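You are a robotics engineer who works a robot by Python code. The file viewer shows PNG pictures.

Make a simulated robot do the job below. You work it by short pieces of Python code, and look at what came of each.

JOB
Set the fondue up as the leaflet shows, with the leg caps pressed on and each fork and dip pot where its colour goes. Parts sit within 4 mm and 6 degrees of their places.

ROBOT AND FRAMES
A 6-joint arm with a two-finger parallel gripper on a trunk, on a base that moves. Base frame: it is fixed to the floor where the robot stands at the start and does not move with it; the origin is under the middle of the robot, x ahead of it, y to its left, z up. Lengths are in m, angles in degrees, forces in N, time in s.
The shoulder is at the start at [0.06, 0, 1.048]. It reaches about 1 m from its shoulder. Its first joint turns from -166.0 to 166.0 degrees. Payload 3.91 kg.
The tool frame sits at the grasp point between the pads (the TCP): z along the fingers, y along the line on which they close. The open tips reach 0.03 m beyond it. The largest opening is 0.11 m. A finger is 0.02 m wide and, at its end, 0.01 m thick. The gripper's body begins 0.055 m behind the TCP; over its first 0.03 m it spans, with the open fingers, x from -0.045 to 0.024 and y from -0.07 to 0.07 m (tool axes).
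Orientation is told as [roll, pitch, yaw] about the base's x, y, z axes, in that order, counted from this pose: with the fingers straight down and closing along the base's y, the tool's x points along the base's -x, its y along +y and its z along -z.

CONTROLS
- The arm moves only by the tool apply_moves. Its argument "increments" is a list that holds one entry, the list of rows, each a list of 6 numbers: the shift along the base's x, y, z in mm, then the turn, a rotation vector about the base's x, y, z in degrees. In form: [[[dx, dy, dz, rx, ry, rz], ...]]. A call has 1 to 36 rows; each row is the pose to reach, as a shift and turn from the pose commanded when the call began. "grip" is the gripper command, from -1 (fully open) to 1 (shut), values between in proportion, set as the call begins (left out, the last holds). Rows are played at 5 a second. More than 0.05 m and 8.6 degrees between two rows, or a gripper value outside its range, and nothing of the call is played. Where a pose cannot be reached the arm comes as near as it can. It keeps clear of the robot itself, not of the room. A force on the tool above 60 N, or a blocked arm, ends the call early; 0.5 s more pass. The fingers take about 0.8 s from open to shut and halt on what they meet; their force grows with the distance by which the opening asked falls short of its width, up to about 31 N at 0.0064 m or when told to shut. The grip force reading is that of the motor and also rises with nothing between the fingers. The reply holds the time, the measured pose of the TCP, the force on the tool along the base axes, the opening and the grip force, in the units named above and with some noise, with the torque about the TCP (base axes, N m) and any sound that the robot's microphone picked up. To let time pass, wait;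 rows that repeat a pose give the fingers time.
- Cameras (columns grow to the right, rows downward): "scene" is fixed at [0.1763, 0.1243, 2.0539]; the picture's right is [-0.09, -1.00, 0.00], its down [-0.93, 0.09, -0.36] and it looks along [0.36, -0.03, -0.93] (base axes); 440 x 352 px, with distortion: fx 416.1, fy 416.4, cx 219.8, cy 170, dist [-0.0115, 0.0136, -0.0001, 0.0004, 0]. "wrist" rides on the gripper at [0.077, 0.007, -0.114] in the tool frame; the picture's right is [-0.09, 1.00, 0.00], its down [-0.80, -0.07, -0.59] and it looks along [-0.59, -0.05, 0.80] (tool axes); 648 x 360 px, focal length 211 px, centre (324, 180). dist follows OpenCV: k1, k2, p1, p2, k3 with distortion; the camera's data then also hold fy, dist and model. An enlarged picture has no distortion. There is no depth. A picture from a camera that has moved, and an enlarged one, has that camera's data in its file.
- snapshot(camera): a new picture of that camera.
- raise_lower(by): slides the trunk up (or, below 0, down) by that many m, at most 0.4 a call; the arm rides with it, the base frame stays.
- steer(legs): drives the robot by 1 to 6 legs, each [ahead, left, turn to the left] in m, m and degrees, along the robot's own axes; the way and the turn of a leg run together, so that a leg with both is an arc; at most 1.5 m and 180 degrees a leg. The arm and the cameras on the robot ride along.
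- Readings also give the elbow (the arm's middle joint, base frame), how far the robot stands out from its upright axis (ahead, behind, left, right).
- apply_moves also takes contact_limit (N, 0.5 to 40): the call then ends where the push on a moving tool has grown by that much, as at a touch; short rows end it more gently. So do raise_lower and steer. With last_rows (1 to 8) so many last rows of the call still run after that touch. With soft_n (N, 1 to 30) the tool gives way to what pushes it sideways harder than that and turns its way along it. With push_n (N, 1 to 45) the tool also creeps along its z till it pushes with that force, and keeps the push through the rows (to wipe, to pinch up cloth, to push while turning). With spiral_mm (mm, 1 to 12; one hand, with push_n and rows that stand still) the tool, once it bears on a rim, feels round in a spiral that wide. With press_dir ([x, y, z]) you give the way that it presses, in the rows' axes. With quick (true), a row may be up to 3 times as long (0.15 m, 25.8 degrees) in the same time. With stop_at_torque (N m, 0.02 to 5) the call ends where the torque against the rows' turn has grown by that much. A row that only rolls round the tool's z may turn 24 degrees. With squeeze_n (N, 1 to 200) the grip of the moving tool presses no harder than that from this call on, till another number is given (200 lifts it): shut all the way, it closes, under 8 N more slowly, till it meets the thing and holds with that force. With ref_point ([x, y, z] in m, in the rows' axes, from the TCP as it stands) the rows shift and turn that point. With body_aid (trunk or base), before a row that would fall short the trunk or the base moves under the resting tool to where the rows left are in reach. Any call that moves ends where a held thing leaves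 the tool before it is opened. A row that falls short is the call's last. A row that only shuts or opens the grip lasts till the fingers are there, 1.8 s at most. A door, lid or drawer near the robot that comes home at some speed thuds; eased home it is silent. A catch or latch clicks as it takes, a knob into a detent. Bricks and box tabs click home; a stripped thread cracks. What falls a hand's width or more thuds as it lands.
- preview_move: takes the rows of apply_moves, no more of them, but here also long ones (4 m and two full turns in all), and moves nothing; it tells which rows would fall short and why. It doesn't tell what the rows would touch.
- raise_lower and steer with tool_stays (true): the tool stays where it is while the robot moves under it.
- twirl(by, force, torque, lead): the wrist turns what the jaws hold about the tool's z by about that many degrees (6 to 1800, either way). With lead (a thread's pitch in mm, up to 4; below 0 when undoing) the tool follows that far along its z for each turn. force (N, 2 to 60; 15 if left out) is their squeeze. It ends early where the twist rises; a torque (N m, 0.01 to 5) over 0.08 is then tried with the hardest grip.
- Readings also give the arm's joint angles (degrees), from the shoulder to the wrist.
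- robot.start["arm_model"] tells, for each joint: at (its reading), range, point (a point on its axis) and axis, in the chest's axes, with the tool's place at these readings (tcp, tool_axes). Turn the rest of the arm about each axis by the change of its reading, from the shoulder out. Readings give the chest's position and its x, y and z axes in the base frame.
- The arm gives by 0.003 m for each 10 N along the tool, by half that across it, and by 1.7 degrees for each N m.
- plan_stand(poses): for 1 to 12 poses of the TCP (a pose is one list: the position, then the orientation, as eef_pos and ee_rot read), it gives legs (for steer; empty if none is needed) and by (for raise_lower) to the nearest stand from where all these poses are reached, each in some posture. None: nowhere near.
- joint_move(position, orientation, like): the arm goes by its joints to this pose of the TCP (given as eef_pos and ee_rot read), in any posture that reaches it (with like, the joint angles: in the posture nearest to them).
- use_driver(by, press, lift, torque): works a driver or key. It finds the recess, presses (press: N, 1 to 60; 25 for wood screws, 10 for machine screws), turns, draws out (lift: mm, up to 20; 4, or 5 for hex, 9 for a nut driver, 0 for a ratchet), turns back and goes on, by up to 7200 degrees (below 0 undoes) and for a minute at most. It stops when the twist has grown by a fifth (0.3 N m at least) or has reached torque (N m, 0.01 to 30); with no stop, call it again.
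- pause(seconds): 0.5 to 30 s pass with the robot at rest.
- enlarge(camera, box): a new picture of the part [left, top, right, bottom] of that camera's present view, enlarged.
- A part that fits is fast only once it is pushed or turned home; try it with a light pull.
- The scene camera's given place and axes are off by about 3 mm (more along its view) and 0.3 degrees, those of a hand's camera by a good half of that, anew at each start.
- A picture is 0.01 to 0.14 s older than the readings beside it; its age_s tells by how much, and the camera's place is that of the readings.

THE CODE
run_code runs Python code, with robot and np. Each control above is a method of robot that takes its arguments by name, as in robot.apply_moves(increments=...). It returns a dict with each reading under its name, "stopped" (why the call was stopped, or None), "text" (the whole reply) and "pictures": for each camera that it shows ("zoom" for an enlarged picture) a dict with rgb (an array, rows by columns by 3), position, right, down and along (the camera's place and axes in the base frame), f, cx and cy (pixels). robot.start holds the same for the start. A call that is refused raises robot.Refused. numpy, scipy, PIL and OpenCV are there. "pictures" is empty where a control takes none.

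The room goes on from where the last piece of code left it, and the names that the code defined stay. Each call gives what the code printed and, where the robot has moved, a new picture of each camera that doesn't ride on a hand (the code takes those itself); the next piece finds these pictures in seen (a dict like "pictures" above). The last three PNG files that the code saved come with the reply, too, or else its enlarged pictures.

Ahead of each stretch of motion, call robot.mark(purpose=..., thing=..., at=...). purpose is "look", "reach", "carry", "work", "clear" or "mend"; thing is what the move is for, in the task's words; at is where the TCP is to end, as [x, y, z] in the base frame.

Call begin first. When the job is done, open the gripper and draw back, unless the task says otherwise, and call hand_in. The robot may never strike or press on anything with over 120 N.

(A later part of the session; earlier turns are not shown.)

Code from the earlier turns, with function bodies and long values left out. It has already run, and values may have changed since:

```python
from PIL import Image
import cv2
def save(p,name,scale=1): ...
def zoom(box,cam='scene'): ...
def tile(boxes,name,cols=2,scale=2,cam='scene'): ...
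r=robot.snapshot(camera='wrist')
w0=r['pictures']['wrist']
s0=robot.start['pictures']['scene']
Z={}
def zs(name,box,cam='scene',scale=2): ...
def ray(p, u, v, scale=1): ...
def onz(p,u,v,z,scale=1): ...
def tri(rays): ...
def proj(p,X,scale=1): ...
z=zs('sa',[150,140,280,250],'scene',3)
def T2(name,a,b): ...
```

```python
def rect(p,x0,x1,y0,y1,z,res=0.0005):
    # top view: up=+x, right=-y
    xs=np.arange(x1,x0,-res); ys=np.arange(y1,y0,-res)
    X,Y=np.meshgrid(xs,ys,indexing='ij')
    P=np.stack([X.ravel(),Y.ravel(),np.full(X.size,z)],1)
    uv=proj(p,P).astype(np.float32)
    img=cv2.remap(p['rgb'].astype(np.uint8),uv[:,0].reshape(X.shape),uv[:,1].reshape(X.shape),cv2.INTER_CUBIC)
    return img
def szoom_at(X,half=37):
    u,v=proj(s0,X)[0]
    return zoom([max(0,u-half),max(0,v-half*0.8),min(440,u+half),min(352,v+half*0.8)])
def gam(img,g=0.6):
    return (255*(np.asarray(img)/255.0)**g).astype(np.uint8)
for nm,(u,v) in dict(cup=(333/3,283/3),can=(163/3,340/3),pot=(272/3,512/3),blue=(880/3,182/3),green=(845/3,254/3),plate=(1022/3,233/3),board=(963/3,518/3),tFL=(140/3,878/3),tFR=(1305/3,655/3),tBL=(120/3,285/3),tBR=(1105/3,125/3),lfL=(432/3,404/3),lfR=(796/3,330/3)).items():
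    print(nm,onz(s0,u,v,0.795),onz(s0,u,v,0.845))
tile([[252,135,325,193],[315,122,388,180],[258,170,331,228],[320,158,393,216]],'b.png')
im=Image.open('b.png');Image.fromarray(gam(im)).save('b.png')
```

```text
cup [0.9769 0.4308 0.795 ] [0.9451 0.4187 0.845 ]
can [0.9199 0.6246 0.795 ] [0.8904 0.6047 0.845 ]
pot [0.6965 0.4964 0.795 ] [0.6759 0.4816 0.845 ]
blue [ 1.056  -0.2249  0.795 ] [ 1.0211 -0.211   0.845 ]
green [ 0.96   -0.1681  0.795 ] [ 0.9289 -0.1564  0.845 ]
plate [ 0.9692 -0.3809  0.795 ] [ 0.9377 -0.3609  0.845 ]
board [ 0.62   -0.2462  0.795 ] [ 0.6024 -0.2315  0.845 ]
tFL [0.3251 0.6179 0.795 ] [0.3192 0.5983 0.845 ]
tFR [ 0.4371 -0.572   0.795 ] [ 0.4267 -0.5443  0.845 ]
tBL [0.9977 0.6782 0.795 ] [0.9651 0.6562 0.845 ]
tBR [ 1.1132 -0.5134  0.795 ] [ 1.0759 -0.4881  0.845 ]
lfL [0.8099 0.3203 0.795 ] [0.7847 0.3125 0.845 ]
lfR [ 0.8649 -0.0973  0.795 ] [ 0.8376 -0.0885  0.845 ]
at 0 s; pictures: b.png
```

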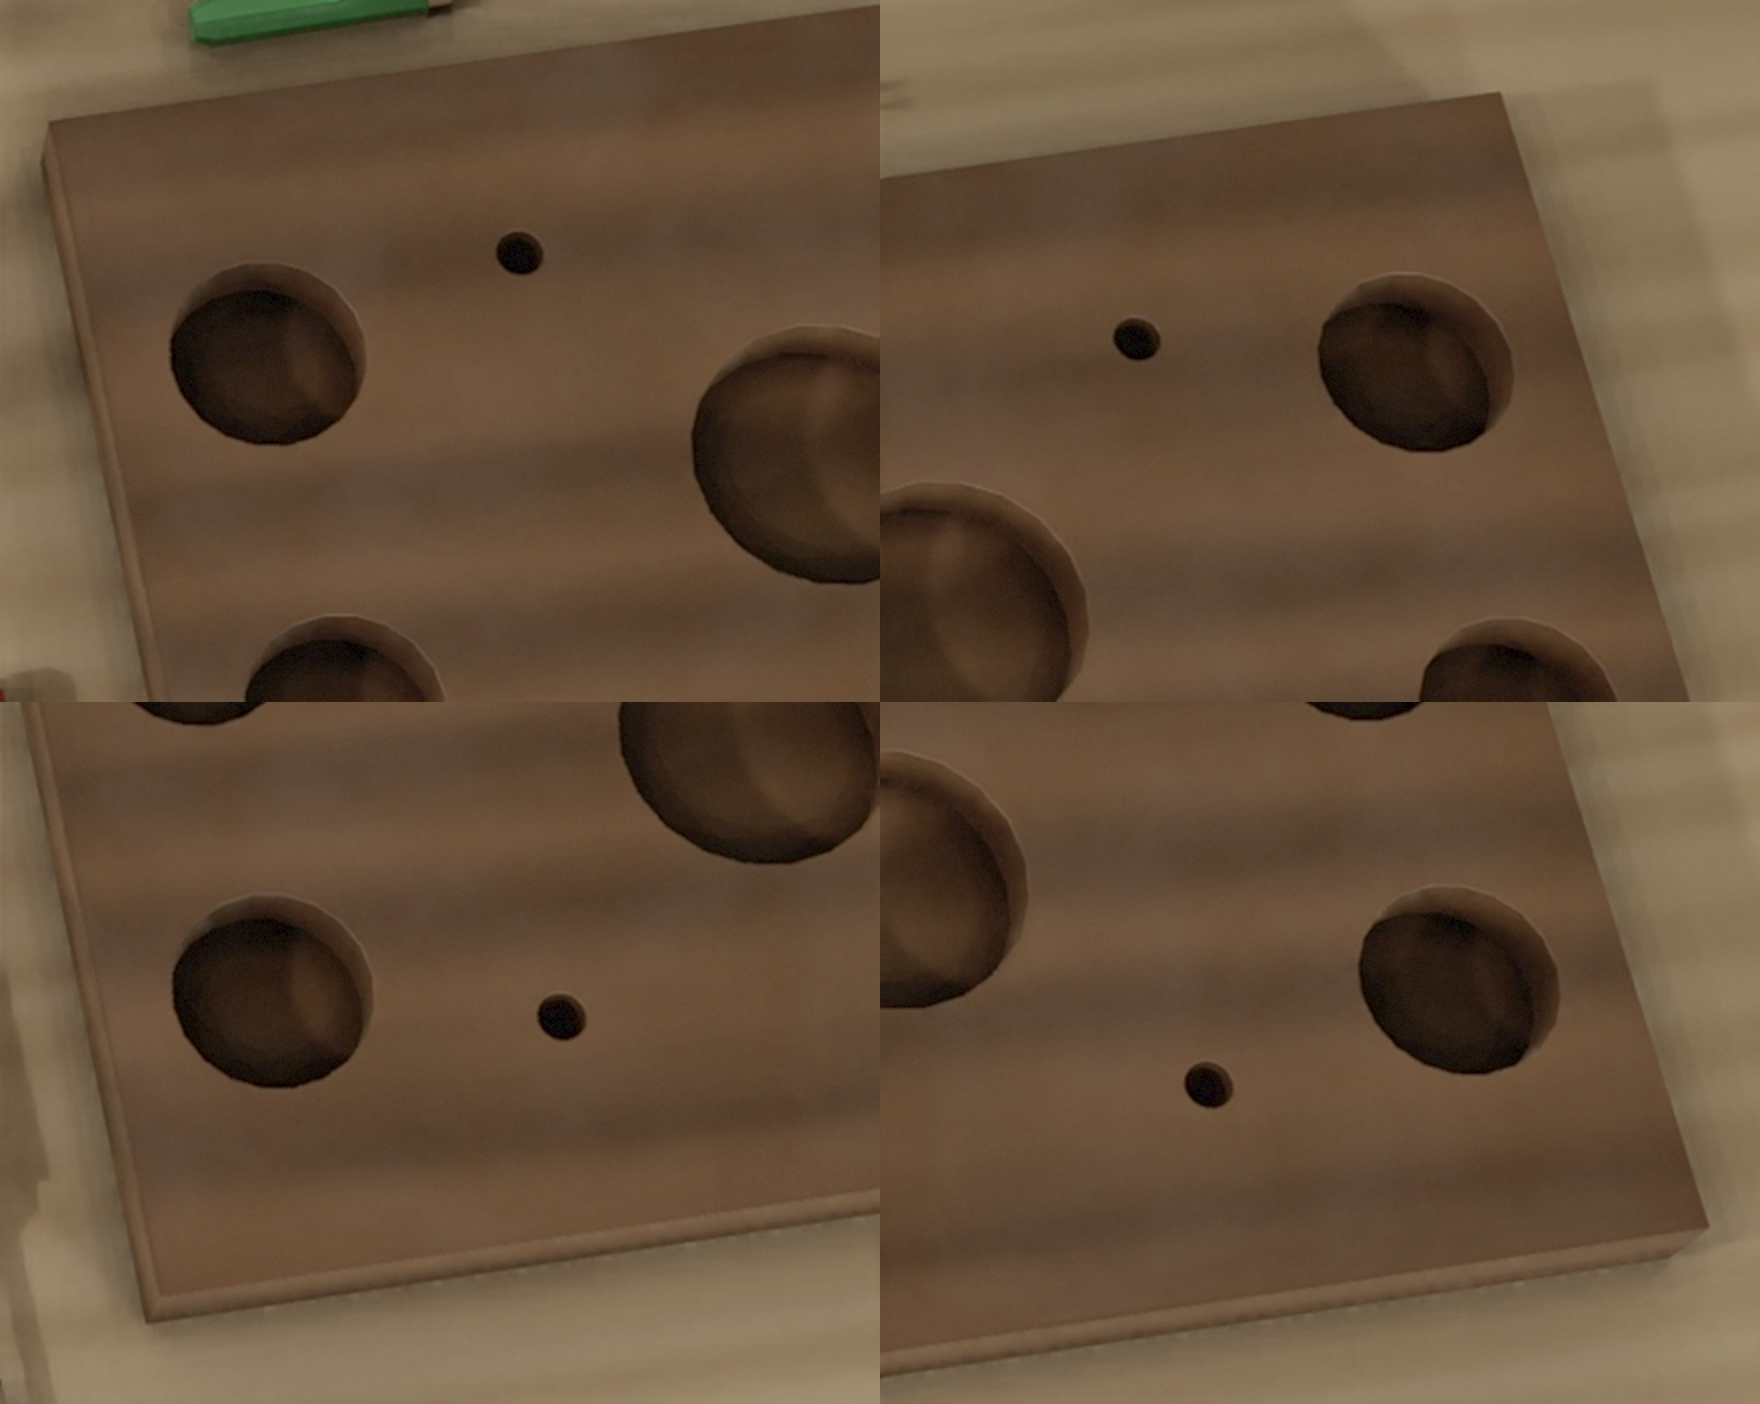

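```python
bz=[zoom(b) for b in [[252,135,325,193],[315,122,388,180],[258,170,331,228],[320,158,393,216]]]
def tp(k,u,v,z,L=bz): return onz(L[k],u-(k%2)*880,v-(k//2)*702,z,2)
# thickness from vertical edge
for zt in [0.815,0.82,0.825]:
    print(zt,tp(3,1708,1227,zt),tp(3,1668,1258,0.795), tp(0,49,122,zt),tp(0,41,160,0.795))
zt=0.82
C=[tp(0,49,122,zt),tp(1,1500,92,zt),tp(3,1708,1227,zt),tp(2,160,1297,zt)]
print(np.array(C)); c=np.mean(C,0); print('centre',c,[np.linalg.norm(C[i]-C[(i+1)%4]) for i in range(4)])
ex=(C[1]-C[0]+C[2]-C[3]);ex/=np.linalg.norm(ex); ey=np.array([-ex[1],ex[0],0]);print(ex,ey,np.degrees(np.arctan2(ey[1],ey[0])))
for nm,a in dict(lFL=(0,519.5,253),lFR=(1,1136.5,339),lNL=(2,561.5,1016.5),lNR=(3,1208.5,1084.5),dFL=(0,268,353.5),dFR=(1,1415.5,361.5),dNL=(2,273,991),dNR=(3,1458.5,980)).items():
    X=tp(*a,zt);print(nm,X,(X-c)@ex,(X-c)@ey)
# leaflet plan
H=cv2.getPerspectiveTransform(np.float32([[92,232],[718,104],[739,479],[130,606]]),np.float32([[-180,120],[180,120],[180,-120],[-180,-120]]))
pts=np.float32([[179,330],[194,480],[649,234],[657,384],[297,279],[527,232],[315,482],[541,436],[321,222],[378,210],[436,198],[494,186],[420,356],[263,209],[552,151],[571,455],[291,513],[689,303]])
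print(cv2.perspectiveTransform(pts[None],H)[0].round(1))
```

```text
0.815 [ 0.4989 -0.4326  0.815 ] [ 0.4968 -0.4291  0.795 ] [ 0.7282 -0.0464  0.815 ] [ 0.7259 -0.0456  0.795 ]
0.82 [ 0.4976 -0.4303  0.82  ] [ 0.4968 -0.4291  0.795 ] [ 0.7259 -0.0457  0.82  ] [ 0.7259 -0.0456  0.795 ]
0.825 [ 0.4963 -0.4281  0.825 ] [ 0.4968 -0.4291  0.795 ] [ 0.7237 -0.0451  0.825 ] [ 0.7259 -0.0456  0.795 ]
[[ 0.7259 -0.0457  0.82  ]
 [ 0.7478 -0.4161  0.82  ]
 [ 0.4976 -0.4303  0.82  ]
 [ 0.4758 -0.0609  0.82  ]]
centre [ 0.6118 -0.2383  0.82  ] [np.float64(0.37103079548266654), np.float64(0.2506482220853233), np.float64(0.370117959549428), np.float64(0.25060933210747643)]
[ 0.059  -0.9983 -0.    ] [0.9983 0.059  0.    ] 3.382736539515509
lFL [ 0.6761 -0.1661  0.82  ] -0.0682344775639145 0.06843746796909762
lFR [ 0.6841 -0.3024  0.82  ] 0.06828189965602707 0.06840541669553481
lNL [ 0.5396 -0.1741  0.82  ] -0.06830637508192144 -0.06827201541584159
lNR [ 0.5475 -0.3105  0.82  ] 0.06827646552432506 -0.06841727017170604
dFL [ 0.6537 -0.0952  0.82  ] -0.14039047542056113 0.05025167796448486
dFR [ 0.6706 -0.3758  0.82  ] 0.14074570414238033 0.05058716946204876
dNL [ 0.5534 -0.1011  0.82  ] -0.14040428014004863 -0.05021873465491819
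dNR [ 0.5698 -0.3814  0.82  ] 0.1404340050023695 -0.05038931023522786
[[-136.5   48.5]
 [-136.2  -47.8]
 [ 136.    48.1]
 [ 135.3  -47.8]
 [ -67.    65.1]
 [  66.1   65. ]
 [ -66.8  -65.1]
 [  65.9  -65.7]
 [ -50.6   97.4]
 [ -17.8   97.6]
 [  15.7   97.6]
 [  49.1   97.7]
 [  -0.5    1.1]
 [ -82.7  112.7]
 [  83.6  112. ]
 [  82.6  -81.9]
 [ -82.2  -81.7]
 [ 156.7   -0.5]]
at 0 s; pictures: 028_zoom.png, 029_zoom.png, 030_zoom.png
```

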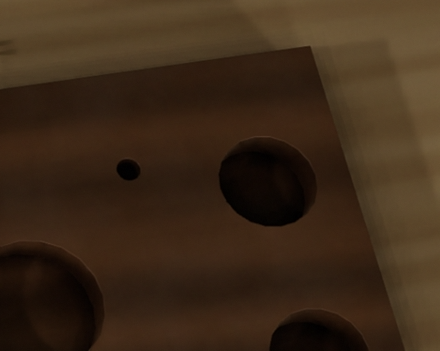

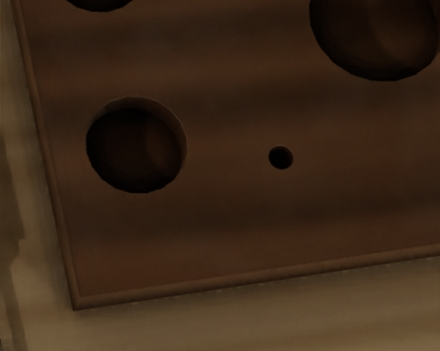

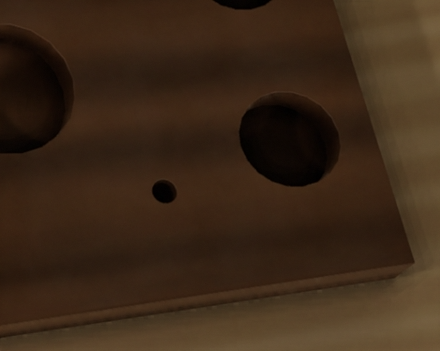

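```python
for nm,(u,v) in dict(rf1=(1025,762),rf2=(1105,750),lf1=(385,893),lf2=(297,908)).items(): print(nm,onz(s0,u,v,0.0,3))
for nm,(u,v) in dict(rf1=(580,232),rf2=(625,222),lf1=(1112,188),lf2=(1160,200)).items(): print('w',nm,onz(w0,u,v,0.0,2))
print(T2.__name__)
X,e=tri([ray(s0,930,970,3),ray(w0,1048,140,2)]);print('chest corner?',X,e)
for zz in [0.8,0.87,0.9]: print(zz,onz(s0,930,970,zz,3),onz(s0,660,998,zz,3))
zs('wc',[350,0,648,165],'wrist'); zs('sb',[170,280,350,352],'scene',2)
for k in ['wc','sb']: Image.fromarray(gam(Image.open(k+'.png'))).save(k+'.png')
print(robot.plan_stand(poses=[[0.945,0.42,0.85,0,0,0],[0.89,0.605,0.85,0,0,0],[0.61,-0.24,0.85,0,0,0]]))
```

```text
rf1 [ 0.4708 -0.5031  0.    ]
rf2 [ 0.4778 -0.6381  0.    ]
lf1 [0.3622 0.5439 0.    ]
lf2 [0.3522 0.6823 0.    ]
w rf1 [ 0.4711 -0.658   0.    ]
w rf2 [ 0.4546 -0.5294  0.    ]
w lf1 [0.4806 0.7593 0.    ]
w lf2 [0.5245 0.9048 0.    ]
T2
chest corner? [ 0.1667 -0.1298  0.7992] [0.0053288038864840615, 0.005328803886484102]
0.8 [ 0.1719 -0.1309  0.8   ] [0.1712 0.1252 0.8   ]
0.87 [ 0.1722 -0.1166  0.87  ] [0.1715 0.1252 0.87  ]
0.9 [ 0.1723 -0.1105  0.9   ] [0.1716 0.1251 0.9   ]
{'stopped': None, 'text': 'legs: [[0.375, 0.225, 0.0]]\nby: -0.2', 'legs': [[0.375, 0.225, 0.0]], 'by': -0.2, 'pictures': {}}
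at 0 s; pictures: scene, wc.png, sb.png
```

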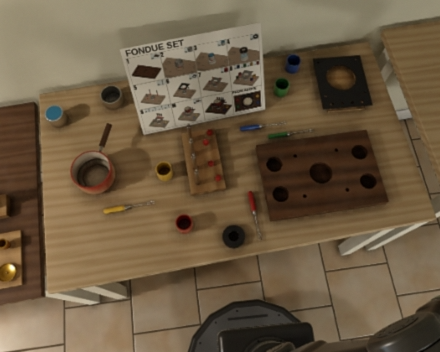

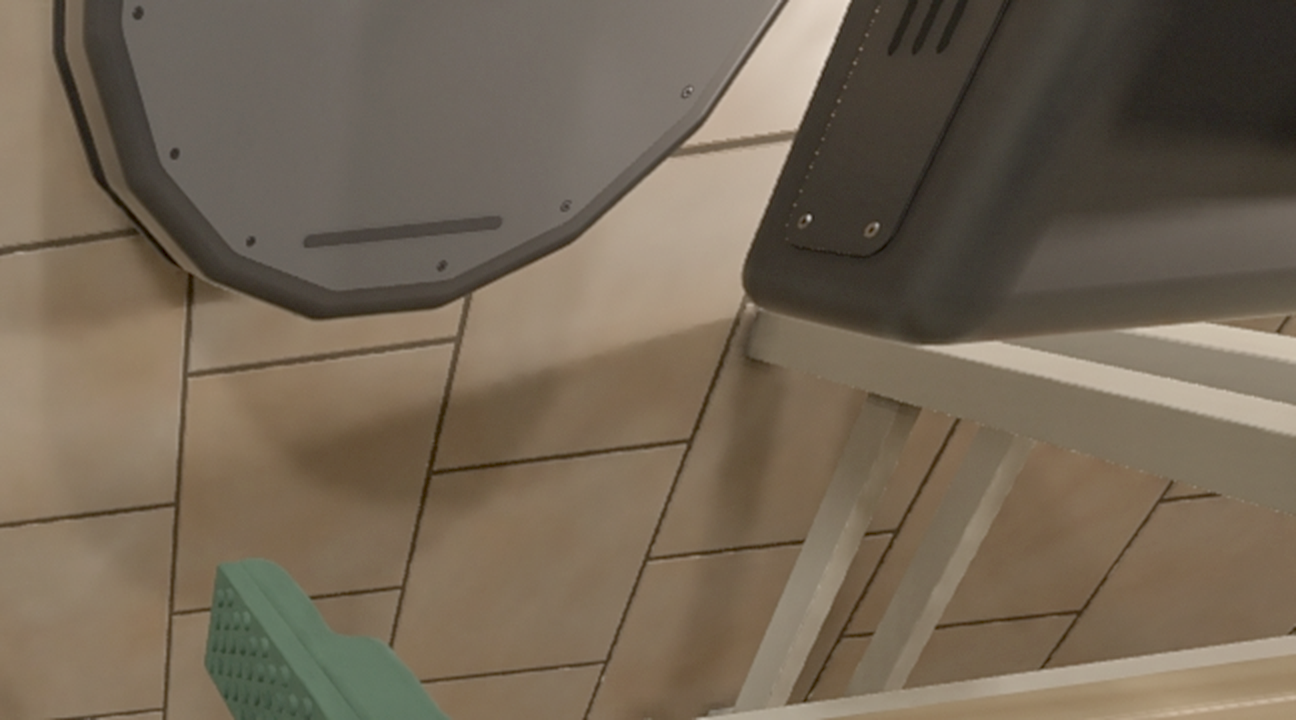

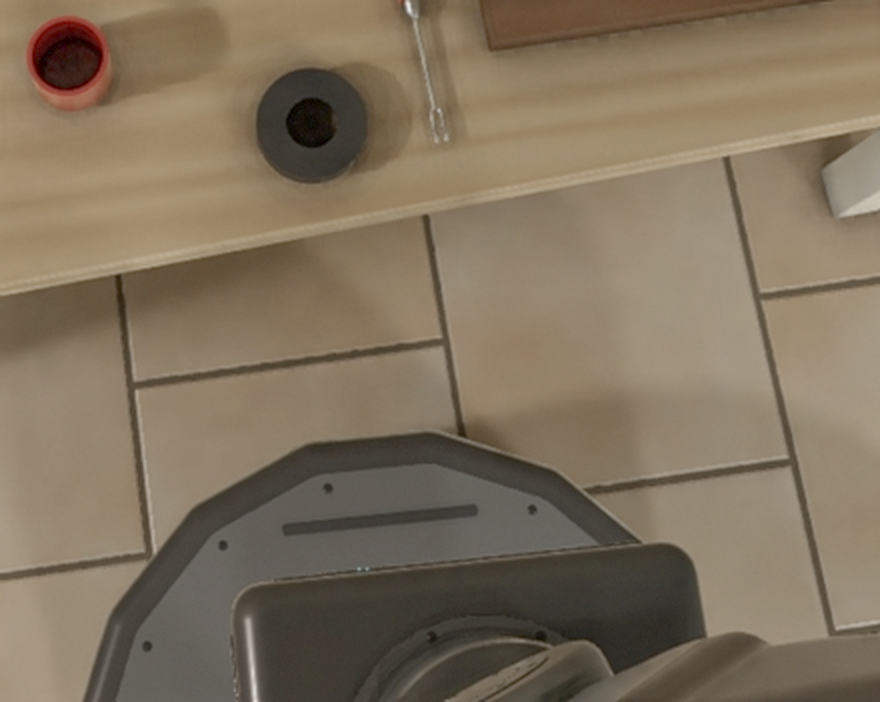

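```python
def ztile(names,boxes,out,cam='scene',g=0.7,cols=2):
    ims=[]
    for n,b in zip(names,boxes):
        Z[n]=zoom(b,cam); im=Image.fromarray(gam(Z[n]['rgb'],g)); ims.append(im.resize((im.width*2,im.height*2),Image.BICUBIC))
    w=max(i.width for i in ims);h=max(i.height for i in ims)
    T=Image.new('RGB',(w*cols,h*((len(ims)+cols-1)//cols)))
    for k,i in enumerate(ims): T.paste(i,((k%cols)*w,(k//cols)*h))
    T.save(out)
def bx(u,v,h=25): return [u-h,v-h*0.8,u+h,v+h*0.8]
ztile(['cup','can','ring','pot'],[bx(112,97),bx(56,116),bx(234,236),bx(93,160,50)],'a.png')
ztile(['plate1','plate2','bg','rack'],[bx(341,72,32),bx(347,95,32),bx(288,76,30),bx(203,158,46)],'b.png')
```

```text
at 0 s; pictures: a.png, b.png
```

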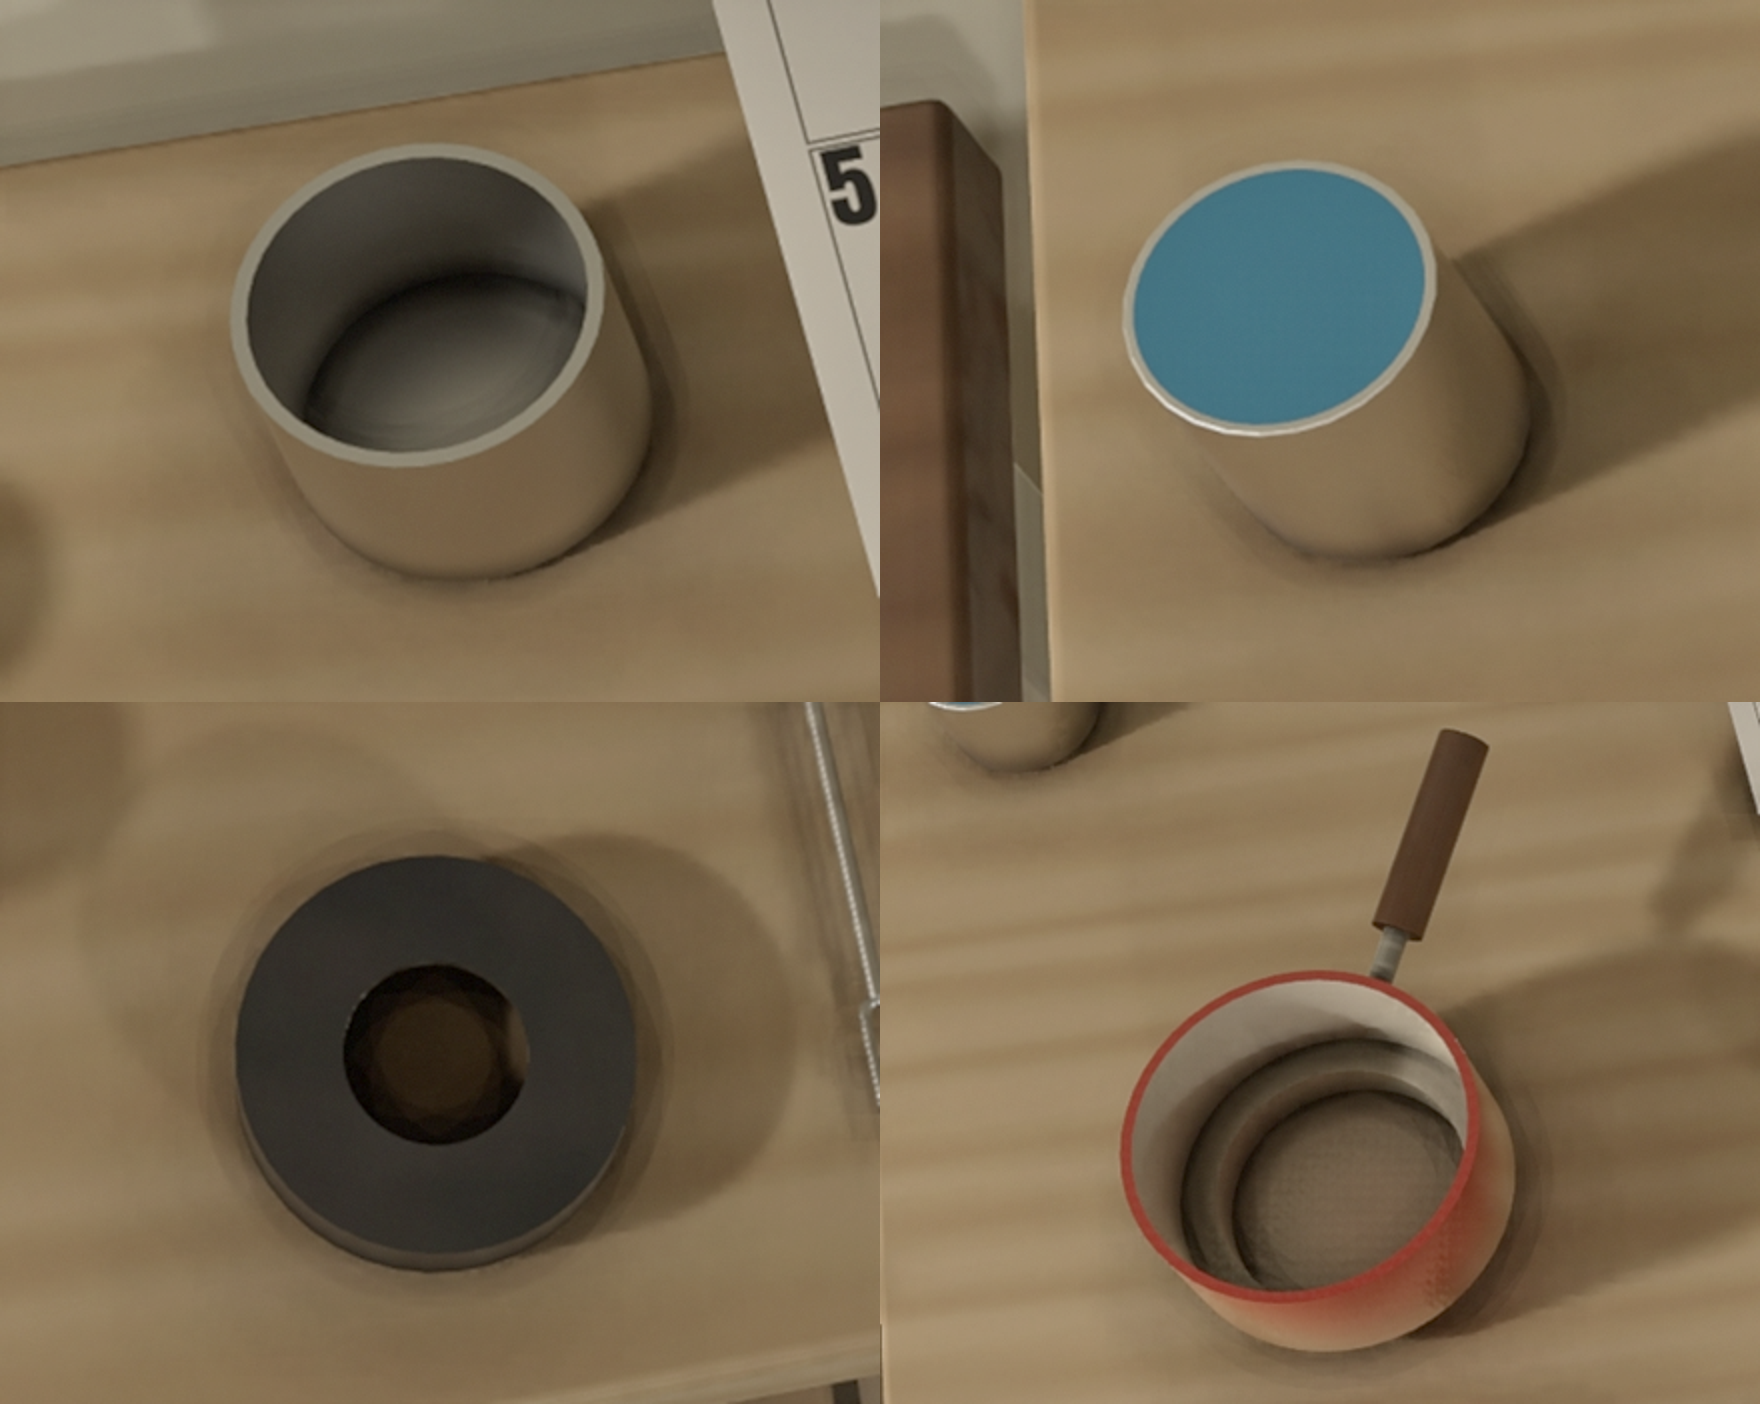

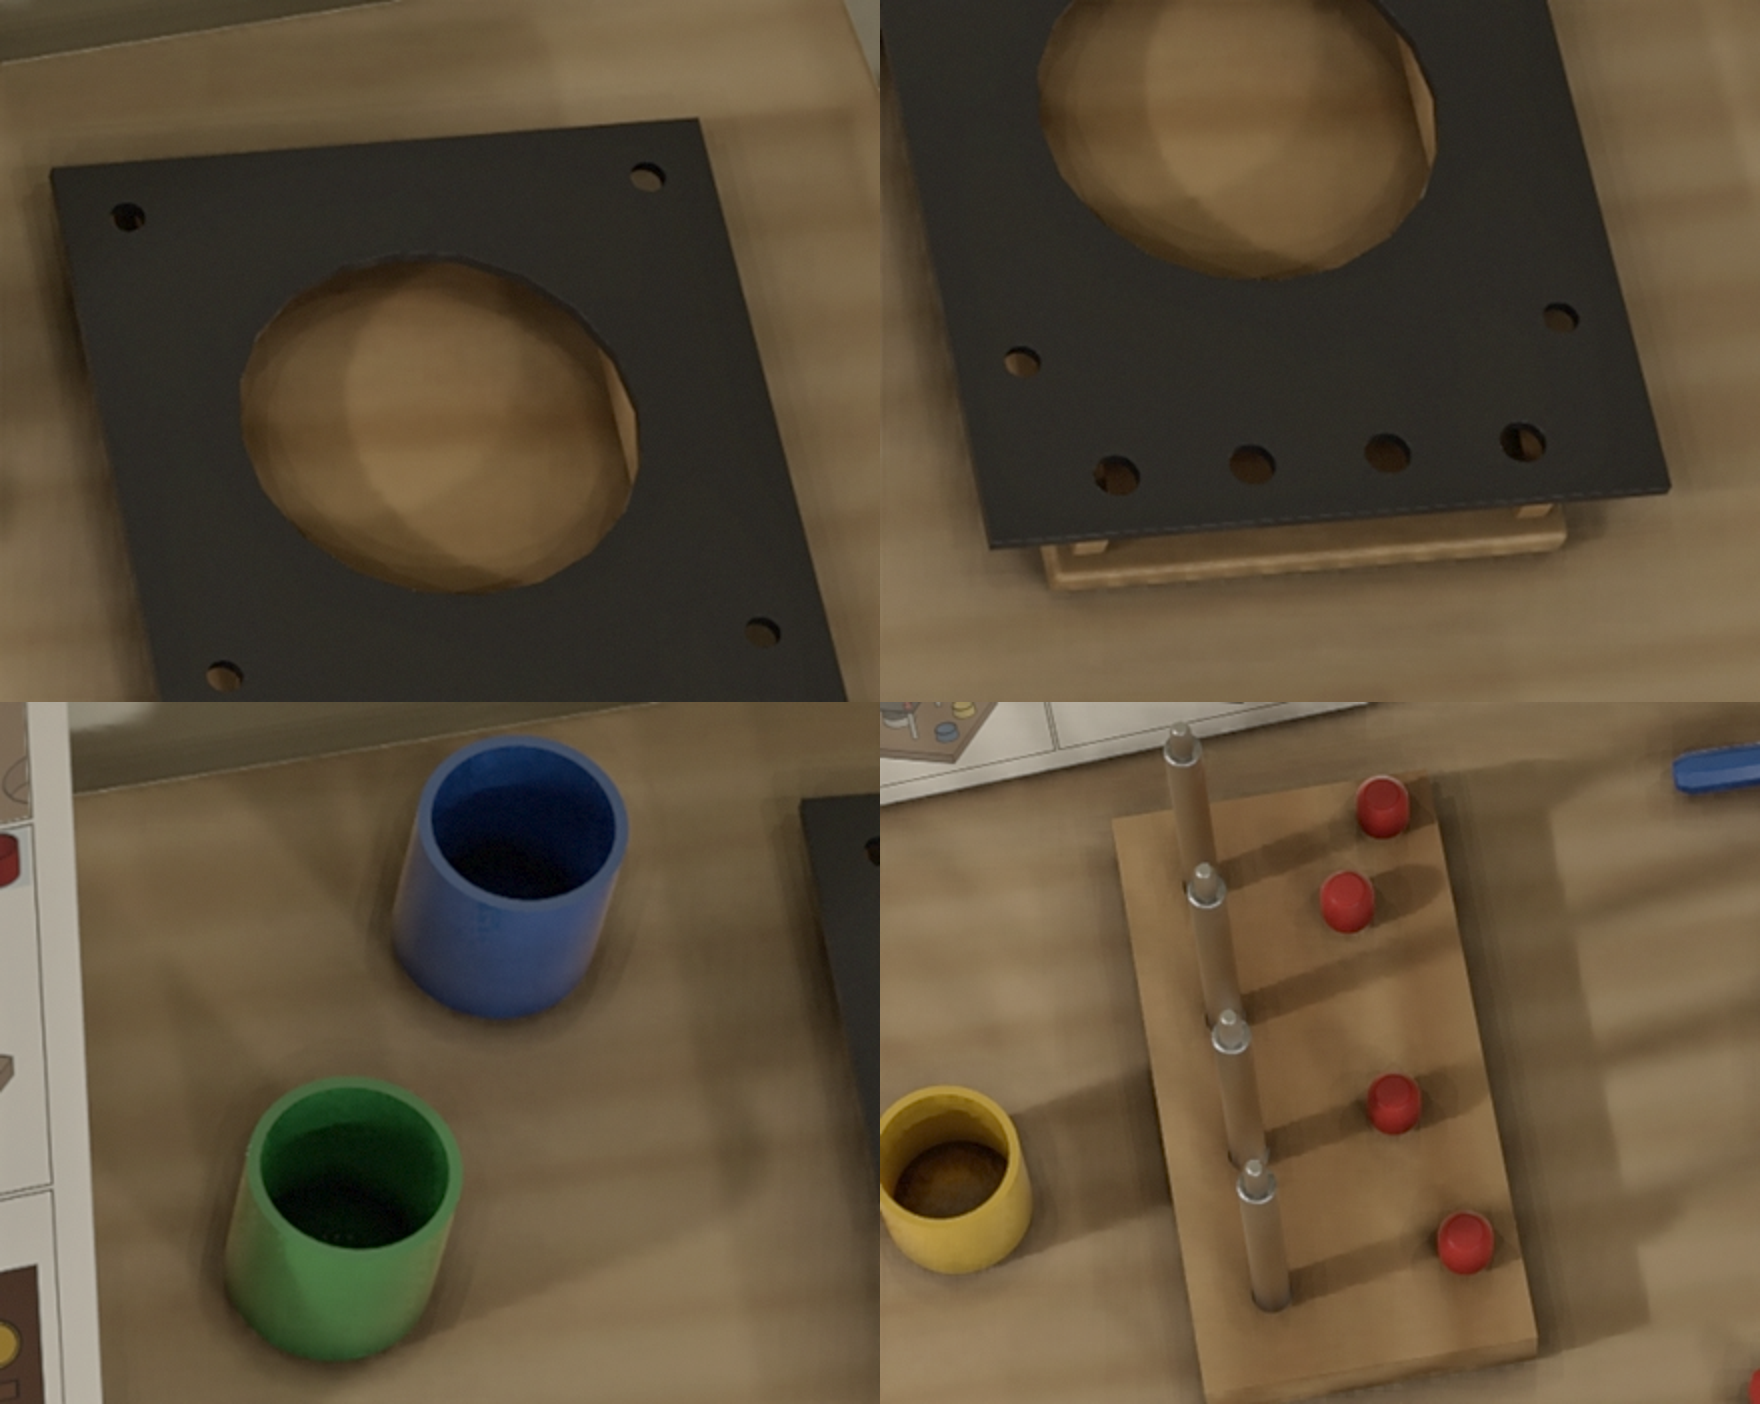

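```python
from scipy.optimize import least_squares
from scipy.ndimage import map_coordinates, gaussian_filter
def backz(p,uv,z):
    uv=np.atleast_2d(uv).astype(float)
    x=(uv[:,0]-p['cx'])/p['f'];y=(uv[:,1]-p['cy'])/p.get('fy',p['f'])
    if 'dist' in p:
        xy=cv2.undistortPoints(np.stack([x,y],1)[:,None],np.eye(3),np.array(p['dist']))[:,0];x,y=xy[:,0],xy[:,1]
    d=np.outer(x,p['right'])+np.outer(y,p['down'])+np.array(p['along'])
    o=np.array(p['position']);return o+d*((z-o[2])/d[:,2])[:,None]
def circ(c,r,ang): 
    a=np.radians(ang);return np.array(c)+r*np.stack([np.cos(a),np.sin(a),0*a],1)
def snap(p,uv,nrm,w=4,sig=0.7,g=0.6,sign=0,minstr=1.0):
    img=255*(p['rgb']/255.0)**g
    if sig: img=gaussian_filter(img,(sig,sig,0))
    t=np.arange(-w-1,w+1.01,0.25)
    P=uv[:,None,:]+t[None,:,None]*nrm[:,None,:]
    H,W=img.shape[:2]
    ok=(P[...,0].min(1)>1)&(P[...,0].max(1)<W-2)&(P[...,1].min(1)>1)&(P[...,1].max(1)<H-2)
    V=np.stack([map_coordinates(img[...,k],[P[...,1],P[...,0]],order=3,mode='nearest') for k in range(3)],-1)
    D=(V[:,4:]-V[:,:-4]); tt=t[2:-2]
    G=np.linalg.norm(D,axis=-1) if sign==0 else sign*D.sum(-1)/1.73
    i=G.argmax(1); s=G.max(1)
    ok&=(i>0)&(i<len(tt)-1)&(s>minstr)
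    ii=np.clip(i,1,len(tt)-2);k=np.arange(len(i));a,b,c=G[k,ii-1],G[k,ii],G[k,ii+1]
    off=tt[ii]+0.25*0.5*(a-c)/np.minimum(a-2*b+c,-1e-9)
    return (uv+off[:,None]*nrm)[ok],s[ok]
def snapc(p,c,r,ang=None,w=4,**k):
    if ang is None: ang=np.arange(0,360,4.)
    uv=proj(p,circ(c,r,ang));t=proj(p,circ(c,r,ang+0.5))-proj(p,circ(c,r,ang-0.5))
    n=np.stack([t[:,1],-t[:,0]],1);n/=np.linalg.norm(n,axis=1)[:,None]
    o=proj(p,circ(c,r*1.01,ang))-uv; n*=np.sign((n*o).sum(1))[:,None]
    return snap(p,uv,n,w,**k)[0]
def fitc(p,c,r,ang=None,ws=(6,3,2),fixr=False,**k):
    c=np.array(c,float)
    for w in ws:
        e=snapc(p,c,r,ang,w,**k);Q=backz(p,e,c[2])[:,:2]
        if fixr:
            s=least_squares(lambda x:(np.linalg.norm(Q-x[:2],axis=1)-r)*1000,c[:2],loss='cauchy',f_scale=0.2,x_scale=1e-3);c[:2]=s.x
        else:
            s=least_squares(lambda x:(np.linalg.norm(Q-x[:2],axis=1)-x[2])*1000,[c[0],c[1],r],loss='cauchy',f_scale=0.2,x_scale=1e-3);c[:2]=s.x[:2];r=s.x[2]
    return c,r,float(np.median(np.abs(s.fun))),e
def pts2circ(p,pts,z,off=(0,0),sc=2):
    uv=(np.array(pts,float)-off+0.5)/sc-0.5;Q=backz(p,uv,z)[:,:2]
    A=np.c_[2*Q,np.ones(len(Q))];s=np.linalg.lstsq(A,(Q**2).sum(1),rcond=None)[0]
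    return np.array([s[0],s[1],z]),np.sqrt(s[2]+s[0]**2+s[1]**2)
def cyl(p,toppts,botpts,off,zb,name):
    # height such that bottom arc fits
    best=None
    c,r=pts2circ(p,toppts,zb+0.04,off);c,r,_,e=fitc(p,c,r,ws=(3,2))
    uvb=(np.array(botpts,float)-off+0.5)/2-0.5;B=backz(p,uvb,zb)[:,:2]
    def f(x):
        Q=backz(p,e,x[3])[:,:2]
        return np.r_[np.linalg.norm(Q-x[:2],axis=1)-x[2],3*(np.linalg.norm(B-x[:2],axis=1)-x[2])]*1000
    s=least_squares(f,[c[0],c[1],r,zb+0.04],x_scale=1e-3,loss='cauchy',f_scale=0.5)
    print(name,'xy',s.x[:2],'dia',round(2000*s.x[2],1),'h',round(1000*(s.x[3]-zb),1));return s.x
ZT=0.798
cup_s=cyl(Z['cup'],[(231,320),(430,143),(605,285),(400,467)],[(460,580),(560,553),(640,470),(652,410),(370,563)],(0,0),ZT,'cup')
can_s=cyl(Z['can'],[(1123,320),(1300,160),(1437,275),(1260,437)],[(1360,565),(1450,543),(1520,460),(1290,550)],(880,0),ZT,'can')
ring_s=cyl(Z['ring'],[(236,1055),(436,855),(637,1050),(436,1252)],[(436,1272),(340,1247),(540,1243)],(0,702),ZT,'ring')
blue_s=cyl(Z['bg'],[(418,822),(520,737),(628,830),(528,911)],[(500,1019),(440,1001),(560,1000),(394,940)],(0,702),ZT,'blue')
green_s=cyl(Z['bg'],[(247,1160),(352,1077),(462,1170),(358,1260)],[(335,1360),(270,1340),(400,1338),(226,1275)],(0,702),ZT,'green')
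for z in [0.85,0.86,0.87,0.88]:
    c,r=pts2circ(Z['pot'],[(1121,1155),(1320,970),(1479,1115),(1280,1302)],z,(880,702));c,r,res,e=fitc(Z['pot'],c,r,ws=(3,2));print('pot',c,2*r,res)
for z in [0.81,0.82,0.83]: print(pts2circ(Z['pot'],[(1515,1175),(1490,1265),(1420,1330),(1325,1352),(1240,1330)],z,(880,702)))
for z in [0.83,0.84,0.85]:
    h=[onz(Z['plate1'],128,216,z,2),onz(Z['plate1'],647.5,176.5,z,2),onz(Z['plate1'],762.5,632,z,2),onz(Z['plate1'],224.5,675,z,2)]
    print(z,np.mean(h,0),[round(np.linalg.norm(h[i]-h[(i+1)%4])*1000,1) for i in range(4)])
```

```text
cup xy [0.9475 0.4207] dia 71.4 h 43.9
can xy [0.852  0.5801] dia 55.3 h 114.7
ring xy [0.4364 0.0578] dia 68.9 h 17.4
blue xy [ 1.0255 -0.2133] dia 50.2 h 43.4
green xy [ 0.9345 -0.1593] dia 50.3 h 42.9
pot [0.6789 0.4805 0.85  ] 0.1265260133989704 0.07709106960032686
pot [0.6748 0.4775 0.86  ] 0.12547521734175793 0.07668985478490042
pot [0.6706 0.4746 0.87  ] 0.12442442032932888 0.07628804979706305
pot [0.6664 0.4716 0.88  ] 0.12337362233827162 0.07588561563635216
(array([0.6709, 0.4751, 0.81  ]), np.float64(0.061480909665527196))
(array([0.6669, 0.4723, 0.82  ]), np.float64(0.06098665040300146))
(array([0.6629, 0.4695, 0.83  ]), np.float64(0.060492391140479634))
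0.83 [ 0.9494 -0.3686  0.83  ] [np.float64(135.0), np.float64(135.7), np.float64(135.3), np.float64(135.9)]
0.84 [ 0.9431 -0.3645  0.84  ] [np.float64(133.9), np.float64(134.6), np.float64(134.1), np.float64(134.7)]
0.85 [ 0.9368 -0.3605  0.85  ] [np.float64(132.8), np.float64(133.5), np.float64(133.0), np.float64(133.6)]
at 0 s; pictures: none, as the robot has not moved
```

```python
from scipy.spatial.transform import Rotation as Rot, Slerp
AM=robot.start['arm_model']
def fk(q):
    T=np.eye(4)
    pts=[]
    for i in range(7):
        a=np.array(AM['axis'][i],float);p=np.array(AM['point'][i])
        pts.append((T@np.r_[p,1])[:3])
        if np.linalg.norm(a)<0.5: continue
        R=Rot.from_rotvec(a/np.linalg.norm(a)*np.radians(q[i]-AM['at'][i])).as_matrix()
        M=np.eye(4);M[:3,:3]=R;M[:3,3]=p-R@p;T=T@M
    return (T@np.r_[AM['tcp'],1])[:3],T[:3,:3]@np.array(AM['tool_axes']).T,pts
R0=np.diag([-1.,1,-1])
def Rz(a): return Rot.from_euler('z',a,degrees=True).as_matrix()
def Ry(a): return Rot.from_euler('y',a,degrees=True).as_matrix()
def Rx(a): return Rot.from_euler('x',a,degrees=True).as_matrix()
def rpy2R(e): return Rot.from_euler('xyz',e,degrees=True).as_matrix()@R0
def R2rpy(R): return Rot.from_matrix(R@R0.T).as_euler('xyz',degrees=True)
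def ori(yaw,tilt=0): # tilt>0: fingers lean away from the camera side (outward at yaw 0)
    return Rz(yaw)@Ry(-tilt)@R0
IDX=[0,1,3,4,5,6]
def ik(p,R,stand,q0=None,zc=1.049):
    Rb=Rz(stand[2]);pl=Rb.T@(np.array(p)-[stand[0],stand[1],zc]);Rl=Rb.T@R
    if q0 is None:
        wc=pl-0.205*Rl[:,2];az=np.degrees(np.arctan2(wc[1],wc[0]-0.06))
        yaw=np.degrees(np.arctan2(-Rl[0,1],Rl[1,1]))
        q0=[-az,40,0,70,0,60,np.clip((az-yaw+180)%360-180,-170,170)]
    lo=np.array([AM['range'][i][0] for i in IDX]);hi=np.array([AM['range'][i][1] for i in IDX])
    def f(x):
        q=np.zeros(7);q[IDX]=x;a,b,_=fk(q)
        return np.r_[(a-pl)*1000,Rot.from_matrix(b@Rl.T).as_rotvec()*300]
    s=least_squares(f,np.clip(np.array(q0,float)[IDX],lo+.01,hi-.01),bounds=(lo,hi))
    q=np.zeros(7);q[IDX]=s.x;return q.round(1),round(float(np.linalg.norm(s.fun)),1)
TH=5.38;N=np.array([np.cos(np.radians(TH)),np.sin(np.radians(TH))]);L=np.array([-N[1],N[0]])
def standnl(n,l): x=n*N+l*L;return [x[0],x[1],TH]
for l in [0.0,0.1,0.2,-0.1,-0.2]:
    st=standnl(0.17,l);print('l',l,np.round(st,3))
    for nm,p,R in [('cup',[0.9475,0.4207,0.84],ori(15)),('cupH',[0.9475,0.4207,0.93],ori(15)),('can',[0.888,0.603,0.85],ori(25)),('canH',[0.888,0.603,0.94],ori(25)),('ctr',[0.611,-0.238,0.86],ori(0)),('ring',[0.436,0.058,0.83],ori(0)),('blue',[1.025,-0.213,0.85],ori(0)),('plate',[0.86,-0.37,0.84],ori(90)),('pot',[0.61,0.49,0.86],ori(70))]:
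        print('  ',nm,*ik(p,R,st))
def cyl2(p,toppts,botpts,off,zb):
    c,r=pts2circ(p,toppts,zb+0.05,off);c,r,_,e=fitc(p,c,r,ws=(3,2))
    B=backz(p,(np.array(botpts,float)-off+0.5)/2-0.5,zb)[:,:2]
    f=lambda x:np.r_[np.linalg.norm(backz(p,e,x[3])[:,:2]-x[:2],axis=1)-x[2],np.linalg.norm(B-x[:2],axis=1)-x[2]]*1000
    return least_squares(f,[c[0],c[1],r,zb+0.05],x_scale=1e-3).x
print(cyl2(Z['can'],[(1123,320),(1300,160),(1437,275),(1260,437)],[(1360,565),(1450,543),(1520,460),(1290,550)],(880,0),ZT))
```

```text
l 0.0 [0.169 0.016 5.38 ]
   cup [-28.3  89.4   0.    2.   -0.2  85.9  18.7] 25.1
   cupH [-28.3  83.    0.    2.   -0.2  91.8  18.7] 28.8
   can [-40.7  88.8   0.    2.   -0.6  81.4  21.1] 71.9
   canH [-40.7  82.8   0.    2.   -0.7  87.   21.1] 76.2
   ctr [ 31.6  46.7   0.   95.8   0.1  37.6 -26.3] 0.0
   ring [-22.   43.5   0.  136.1  10.9   0.4  16.5] 0.0
   blue [ 17.2  88.7   0.    2.   -0.2  85.8 -11.8] 32.5
   plate [  32.3   77.3    0.    28.8    0.1   73.9 -116.9] 0.0
   pot [-51.6  58.1   0.   68.2   0.1  53.7 -13. ] 0.0
l 0.1 [0.16  0.115 5.38 ]
   cup [-21.6  87.6   0.    5.9   0.1  86.5  12. ] 0.0
   cupH [-21.6  82.8   0.    2.    0.1  95.1  12. ] 0.3
   can [-35.1  88.7   0.    2.   -0.2  86.4  15.5] 26.6
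   canH [-35.1  82.3   0.    2.   -0.2  92.3  15.5] 31.3
   ctr [ 41.   51.9   0.   82.8   0.1  45.3 -35.7] 0.0
   ring [  5.2  43.3   0.  135.    2.6   1.7  -2.5] 0.0
   blue [ 23.3  88.9   0.    2.   -0.6  81.9 -17.8] 67.4
   plate [  38.2   89.4    0.     2.    -0.1   87.1 -122.8] 14.1
   pot [-44.9  52.2   0.   82.    0.1  45.7 -19.8] 0.0
l 0.2 [0.15  0.215 5.38 ]
   cup [-14.6  81.2   0.   20.    0.1  78.8   5. ] 0.0
   cupH [-14.6  75.6   0.   17.6   0.1  86.9   5. ] 0.0
   can [-28.8  83.9   0.   12.4   0.1  83.7   9.1] 0.0
   canH [-28.8  79.1   0.    8.4   0.1  92.5   9.1] 0.0
   ctr [ 48.2  58.9   0.   66.5   0.1  54.6 -42.9] 0.0
   ring [ 27.9  42.9   0.  126.7   0.4  10.4 -22.9] 0.0
   blue [ 28.7  89.1   0.    2.   -1.   77.3 -23.2] 109.9
   plate [  43.    89.6    0.     2.    -0.6   80.7 -127.5] 73.0
   pot [-36.2  47.9   0.   92.4   0.1  39.6 -28.5] 0.0
l -0.1 [ 0.179 -0.084  5.38 ]
   cup [-34.4  89.5   0.    2.   -0.5  81.8  24.8] 62.1
   cupH [-34.4  83.4   0.    2.   -0.6  87.6  24.8] 65.6
   can [-45.7  89.1   0.    2.   -1.1  75.8  26.2] 123.5
   canH [-45.7  83.3   0.    2.   -1.2  81.   26.1] 127.3
   ctr [ 19.6  42.9   0.  105.7   0.1  31.4 -14.3] 0.0
   ring [-44.7  43.    0.  133.2   0.8   3.8  49.3] 0.0
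   blue [10.5 88.7  0.   2.   0.  88.7 -5.1] 6.2
   plate [  25.2   69.1    0.    47.2    0.1   63.7 -109.9] 0.0
   pot [-56.9  66.1   0.   49.9   0.   63.9  -7.8] 0.0
l -0.2 [ 0.188 -0.183  5.38 ]
   cup [-39.8  89.7   0.    2.   -1.   77.   30.3] 106.6
   cupH [-39.8  83.8   0.    2.   -1.   82.4  30.3] 109.7
   can [-50.   89.5   0.    2.   -1.7  69.8  30.7] 180.6
   canH [-50.   84.    0.    2.   -1.7  74.6  30.5] 183.8
   ctr [  4.9  40.7   0.  112.1   0.2  27.3   0.4] 0.0
   ring [-58.3  43.2   0.  123.3   0.2  13.5  63.6] 0.0
   blue [ 3.3 84.1  0.  11.9  0.1 83.9  2.1] 0.0
   plate [  17.1   64.     0.    59.1    0.1   57.  -101.8] 0.0
   pot [-61.   78.5   0.   22.4   0.   78.9  -3.6] 0.0
[0.8886 0.6048 0.0292 0.8509]
at 0 s; pictures: none, as the robot has not moved
```

```python
stA=standnl(0.17,0.25);print(stA)
d=Rz(-TH/2)[:2,:2]@np.array(stA[:2])
robot.mark(purpose='reach',thing='burner cup',at=[0.342,-0.157,1.05])
r=robot.steer(legs=[[float(d[0]),float(d[1]),TH]])
print(r['text'])
for i in range(4):
    w=robot.snapshot(camera='wrist');print(w['text'],w['pictures']['wrist']['position'],w['pictures']['wrist']['along'],list(w.keys()))
w1=w['pictures']['wrist'];save(w1,'w1.png',2)
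```

```text
[np.float64(0.1458109104440222), np.float64(0.26483802294135433), 5.38]
time_s: 2.2
eef_pos: [0.3413, -0.1582, 1.0498]
ee_rot: [0.1, 0.0, 5.3]
ft_force: [0.0, -0.2, -0.2]
moment: [0.0, -0.02, -0.01]
width: 0.1097
grasp_force: 0.1
joint angles: [69.3, 25.7, 0.0, 90.1, 0.0, 64.2, -69.3]
elbow: [0.27, 0.1416, 1.4585]
trunk travel left (down, up): [-0.463, 0.077]
robot x, y, heading: [0.1411, 0.2678, 5.1]
stands out: [0.28, 0.28, 0.28, 0.51]
chest position: [0.1443, 0.2637, 1.0463]
chest axes: [[0.9957, 0.0925, 0.0003], [-0.0925, 0.9957, 0.0018], [-0.0002, -0.0018, 1.0]]
taken [ 0.2632 -0.1586  1.1635] [ 0.5927  0.005  -0.8054] ['stopped', 'text', 'taken', 'pictures']
taken [ 0.2632 -0.1586  1.1635] [ 0.5927  0.005  -0.8054] ['stopped', 'text', 'taken', 'pictures']
taken [ 0.2632 -0.1586  1.1635] [ 0.5927  0.005  -0.8054] ['stopped', 'text', 'taken', 'pictures']
taken [ 0.2632 -0.1586  1.1635] [ 0.5927  0.005  -0.8054] ['stopped', 'text', 'taken', 'pictures']
at 2 s; pictures: scene, w1.png
```

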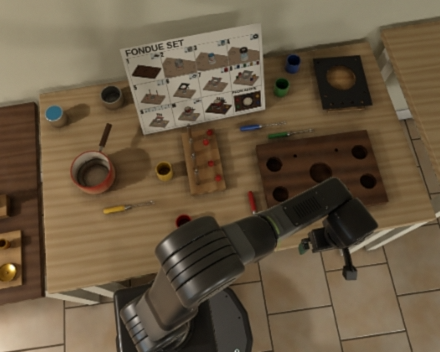

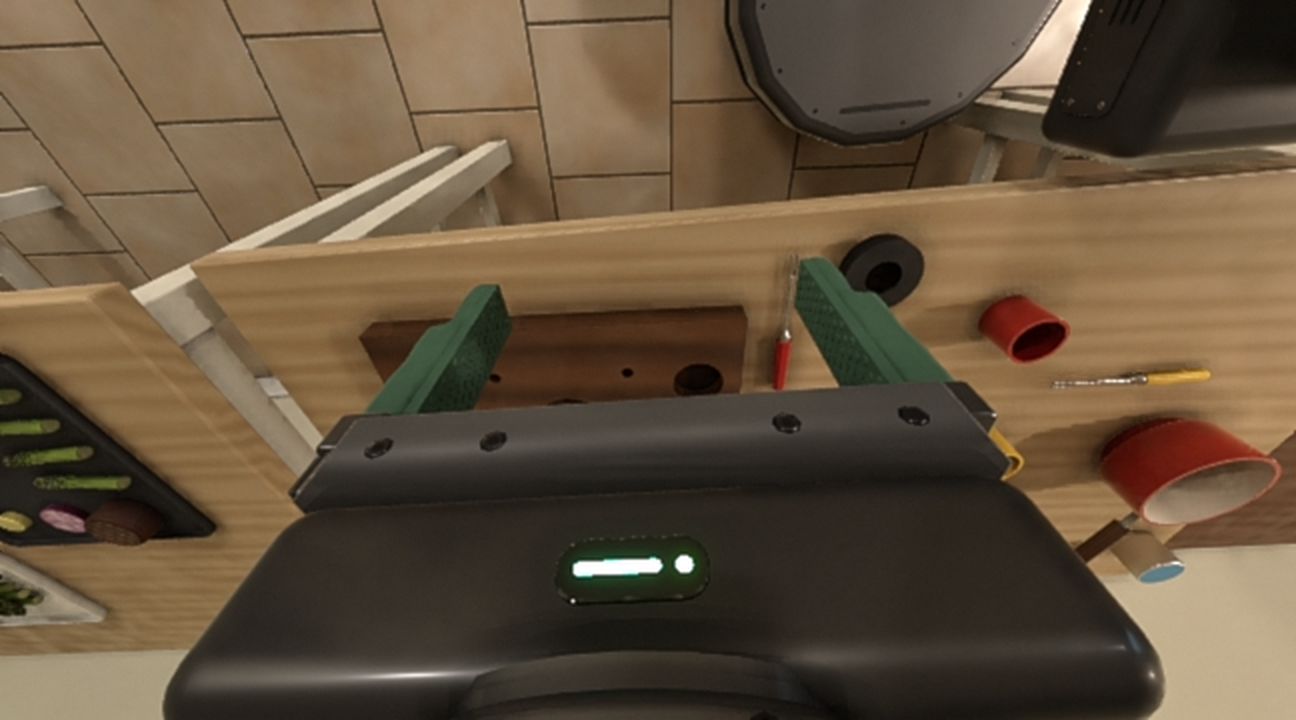

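```python
LOG=[(robot.start['eef_pos'],robot.start['ee_rot'],w0),(r['eef_pos'],r['ee_rot'],w1)]
def wb(u,v,h=54): 
    u=min(max(u,h),648-h);hv=h*360/648;v=min(max(v,hv),360-hv);return [u-h,v-hv,u+h,v+hv]
ztile(['w1a','w1b','w1c','w1d'],[wb(225,172),wb(345,172),wb(445,140),wb(520,170)],'a.png',cam='wrist')
ztile(['w1e','w1f'],[wb(594,238),wb(585,275)],'b.png',cam='wrist',cols=1)
zs('grip',[285,170,395,290],'scene',2)
Image.fromarray(gam(Image.open('grip.png'),0.5)).save('grip.png')
```

```text
at 2 s; pictures: b.png, grip.png
```

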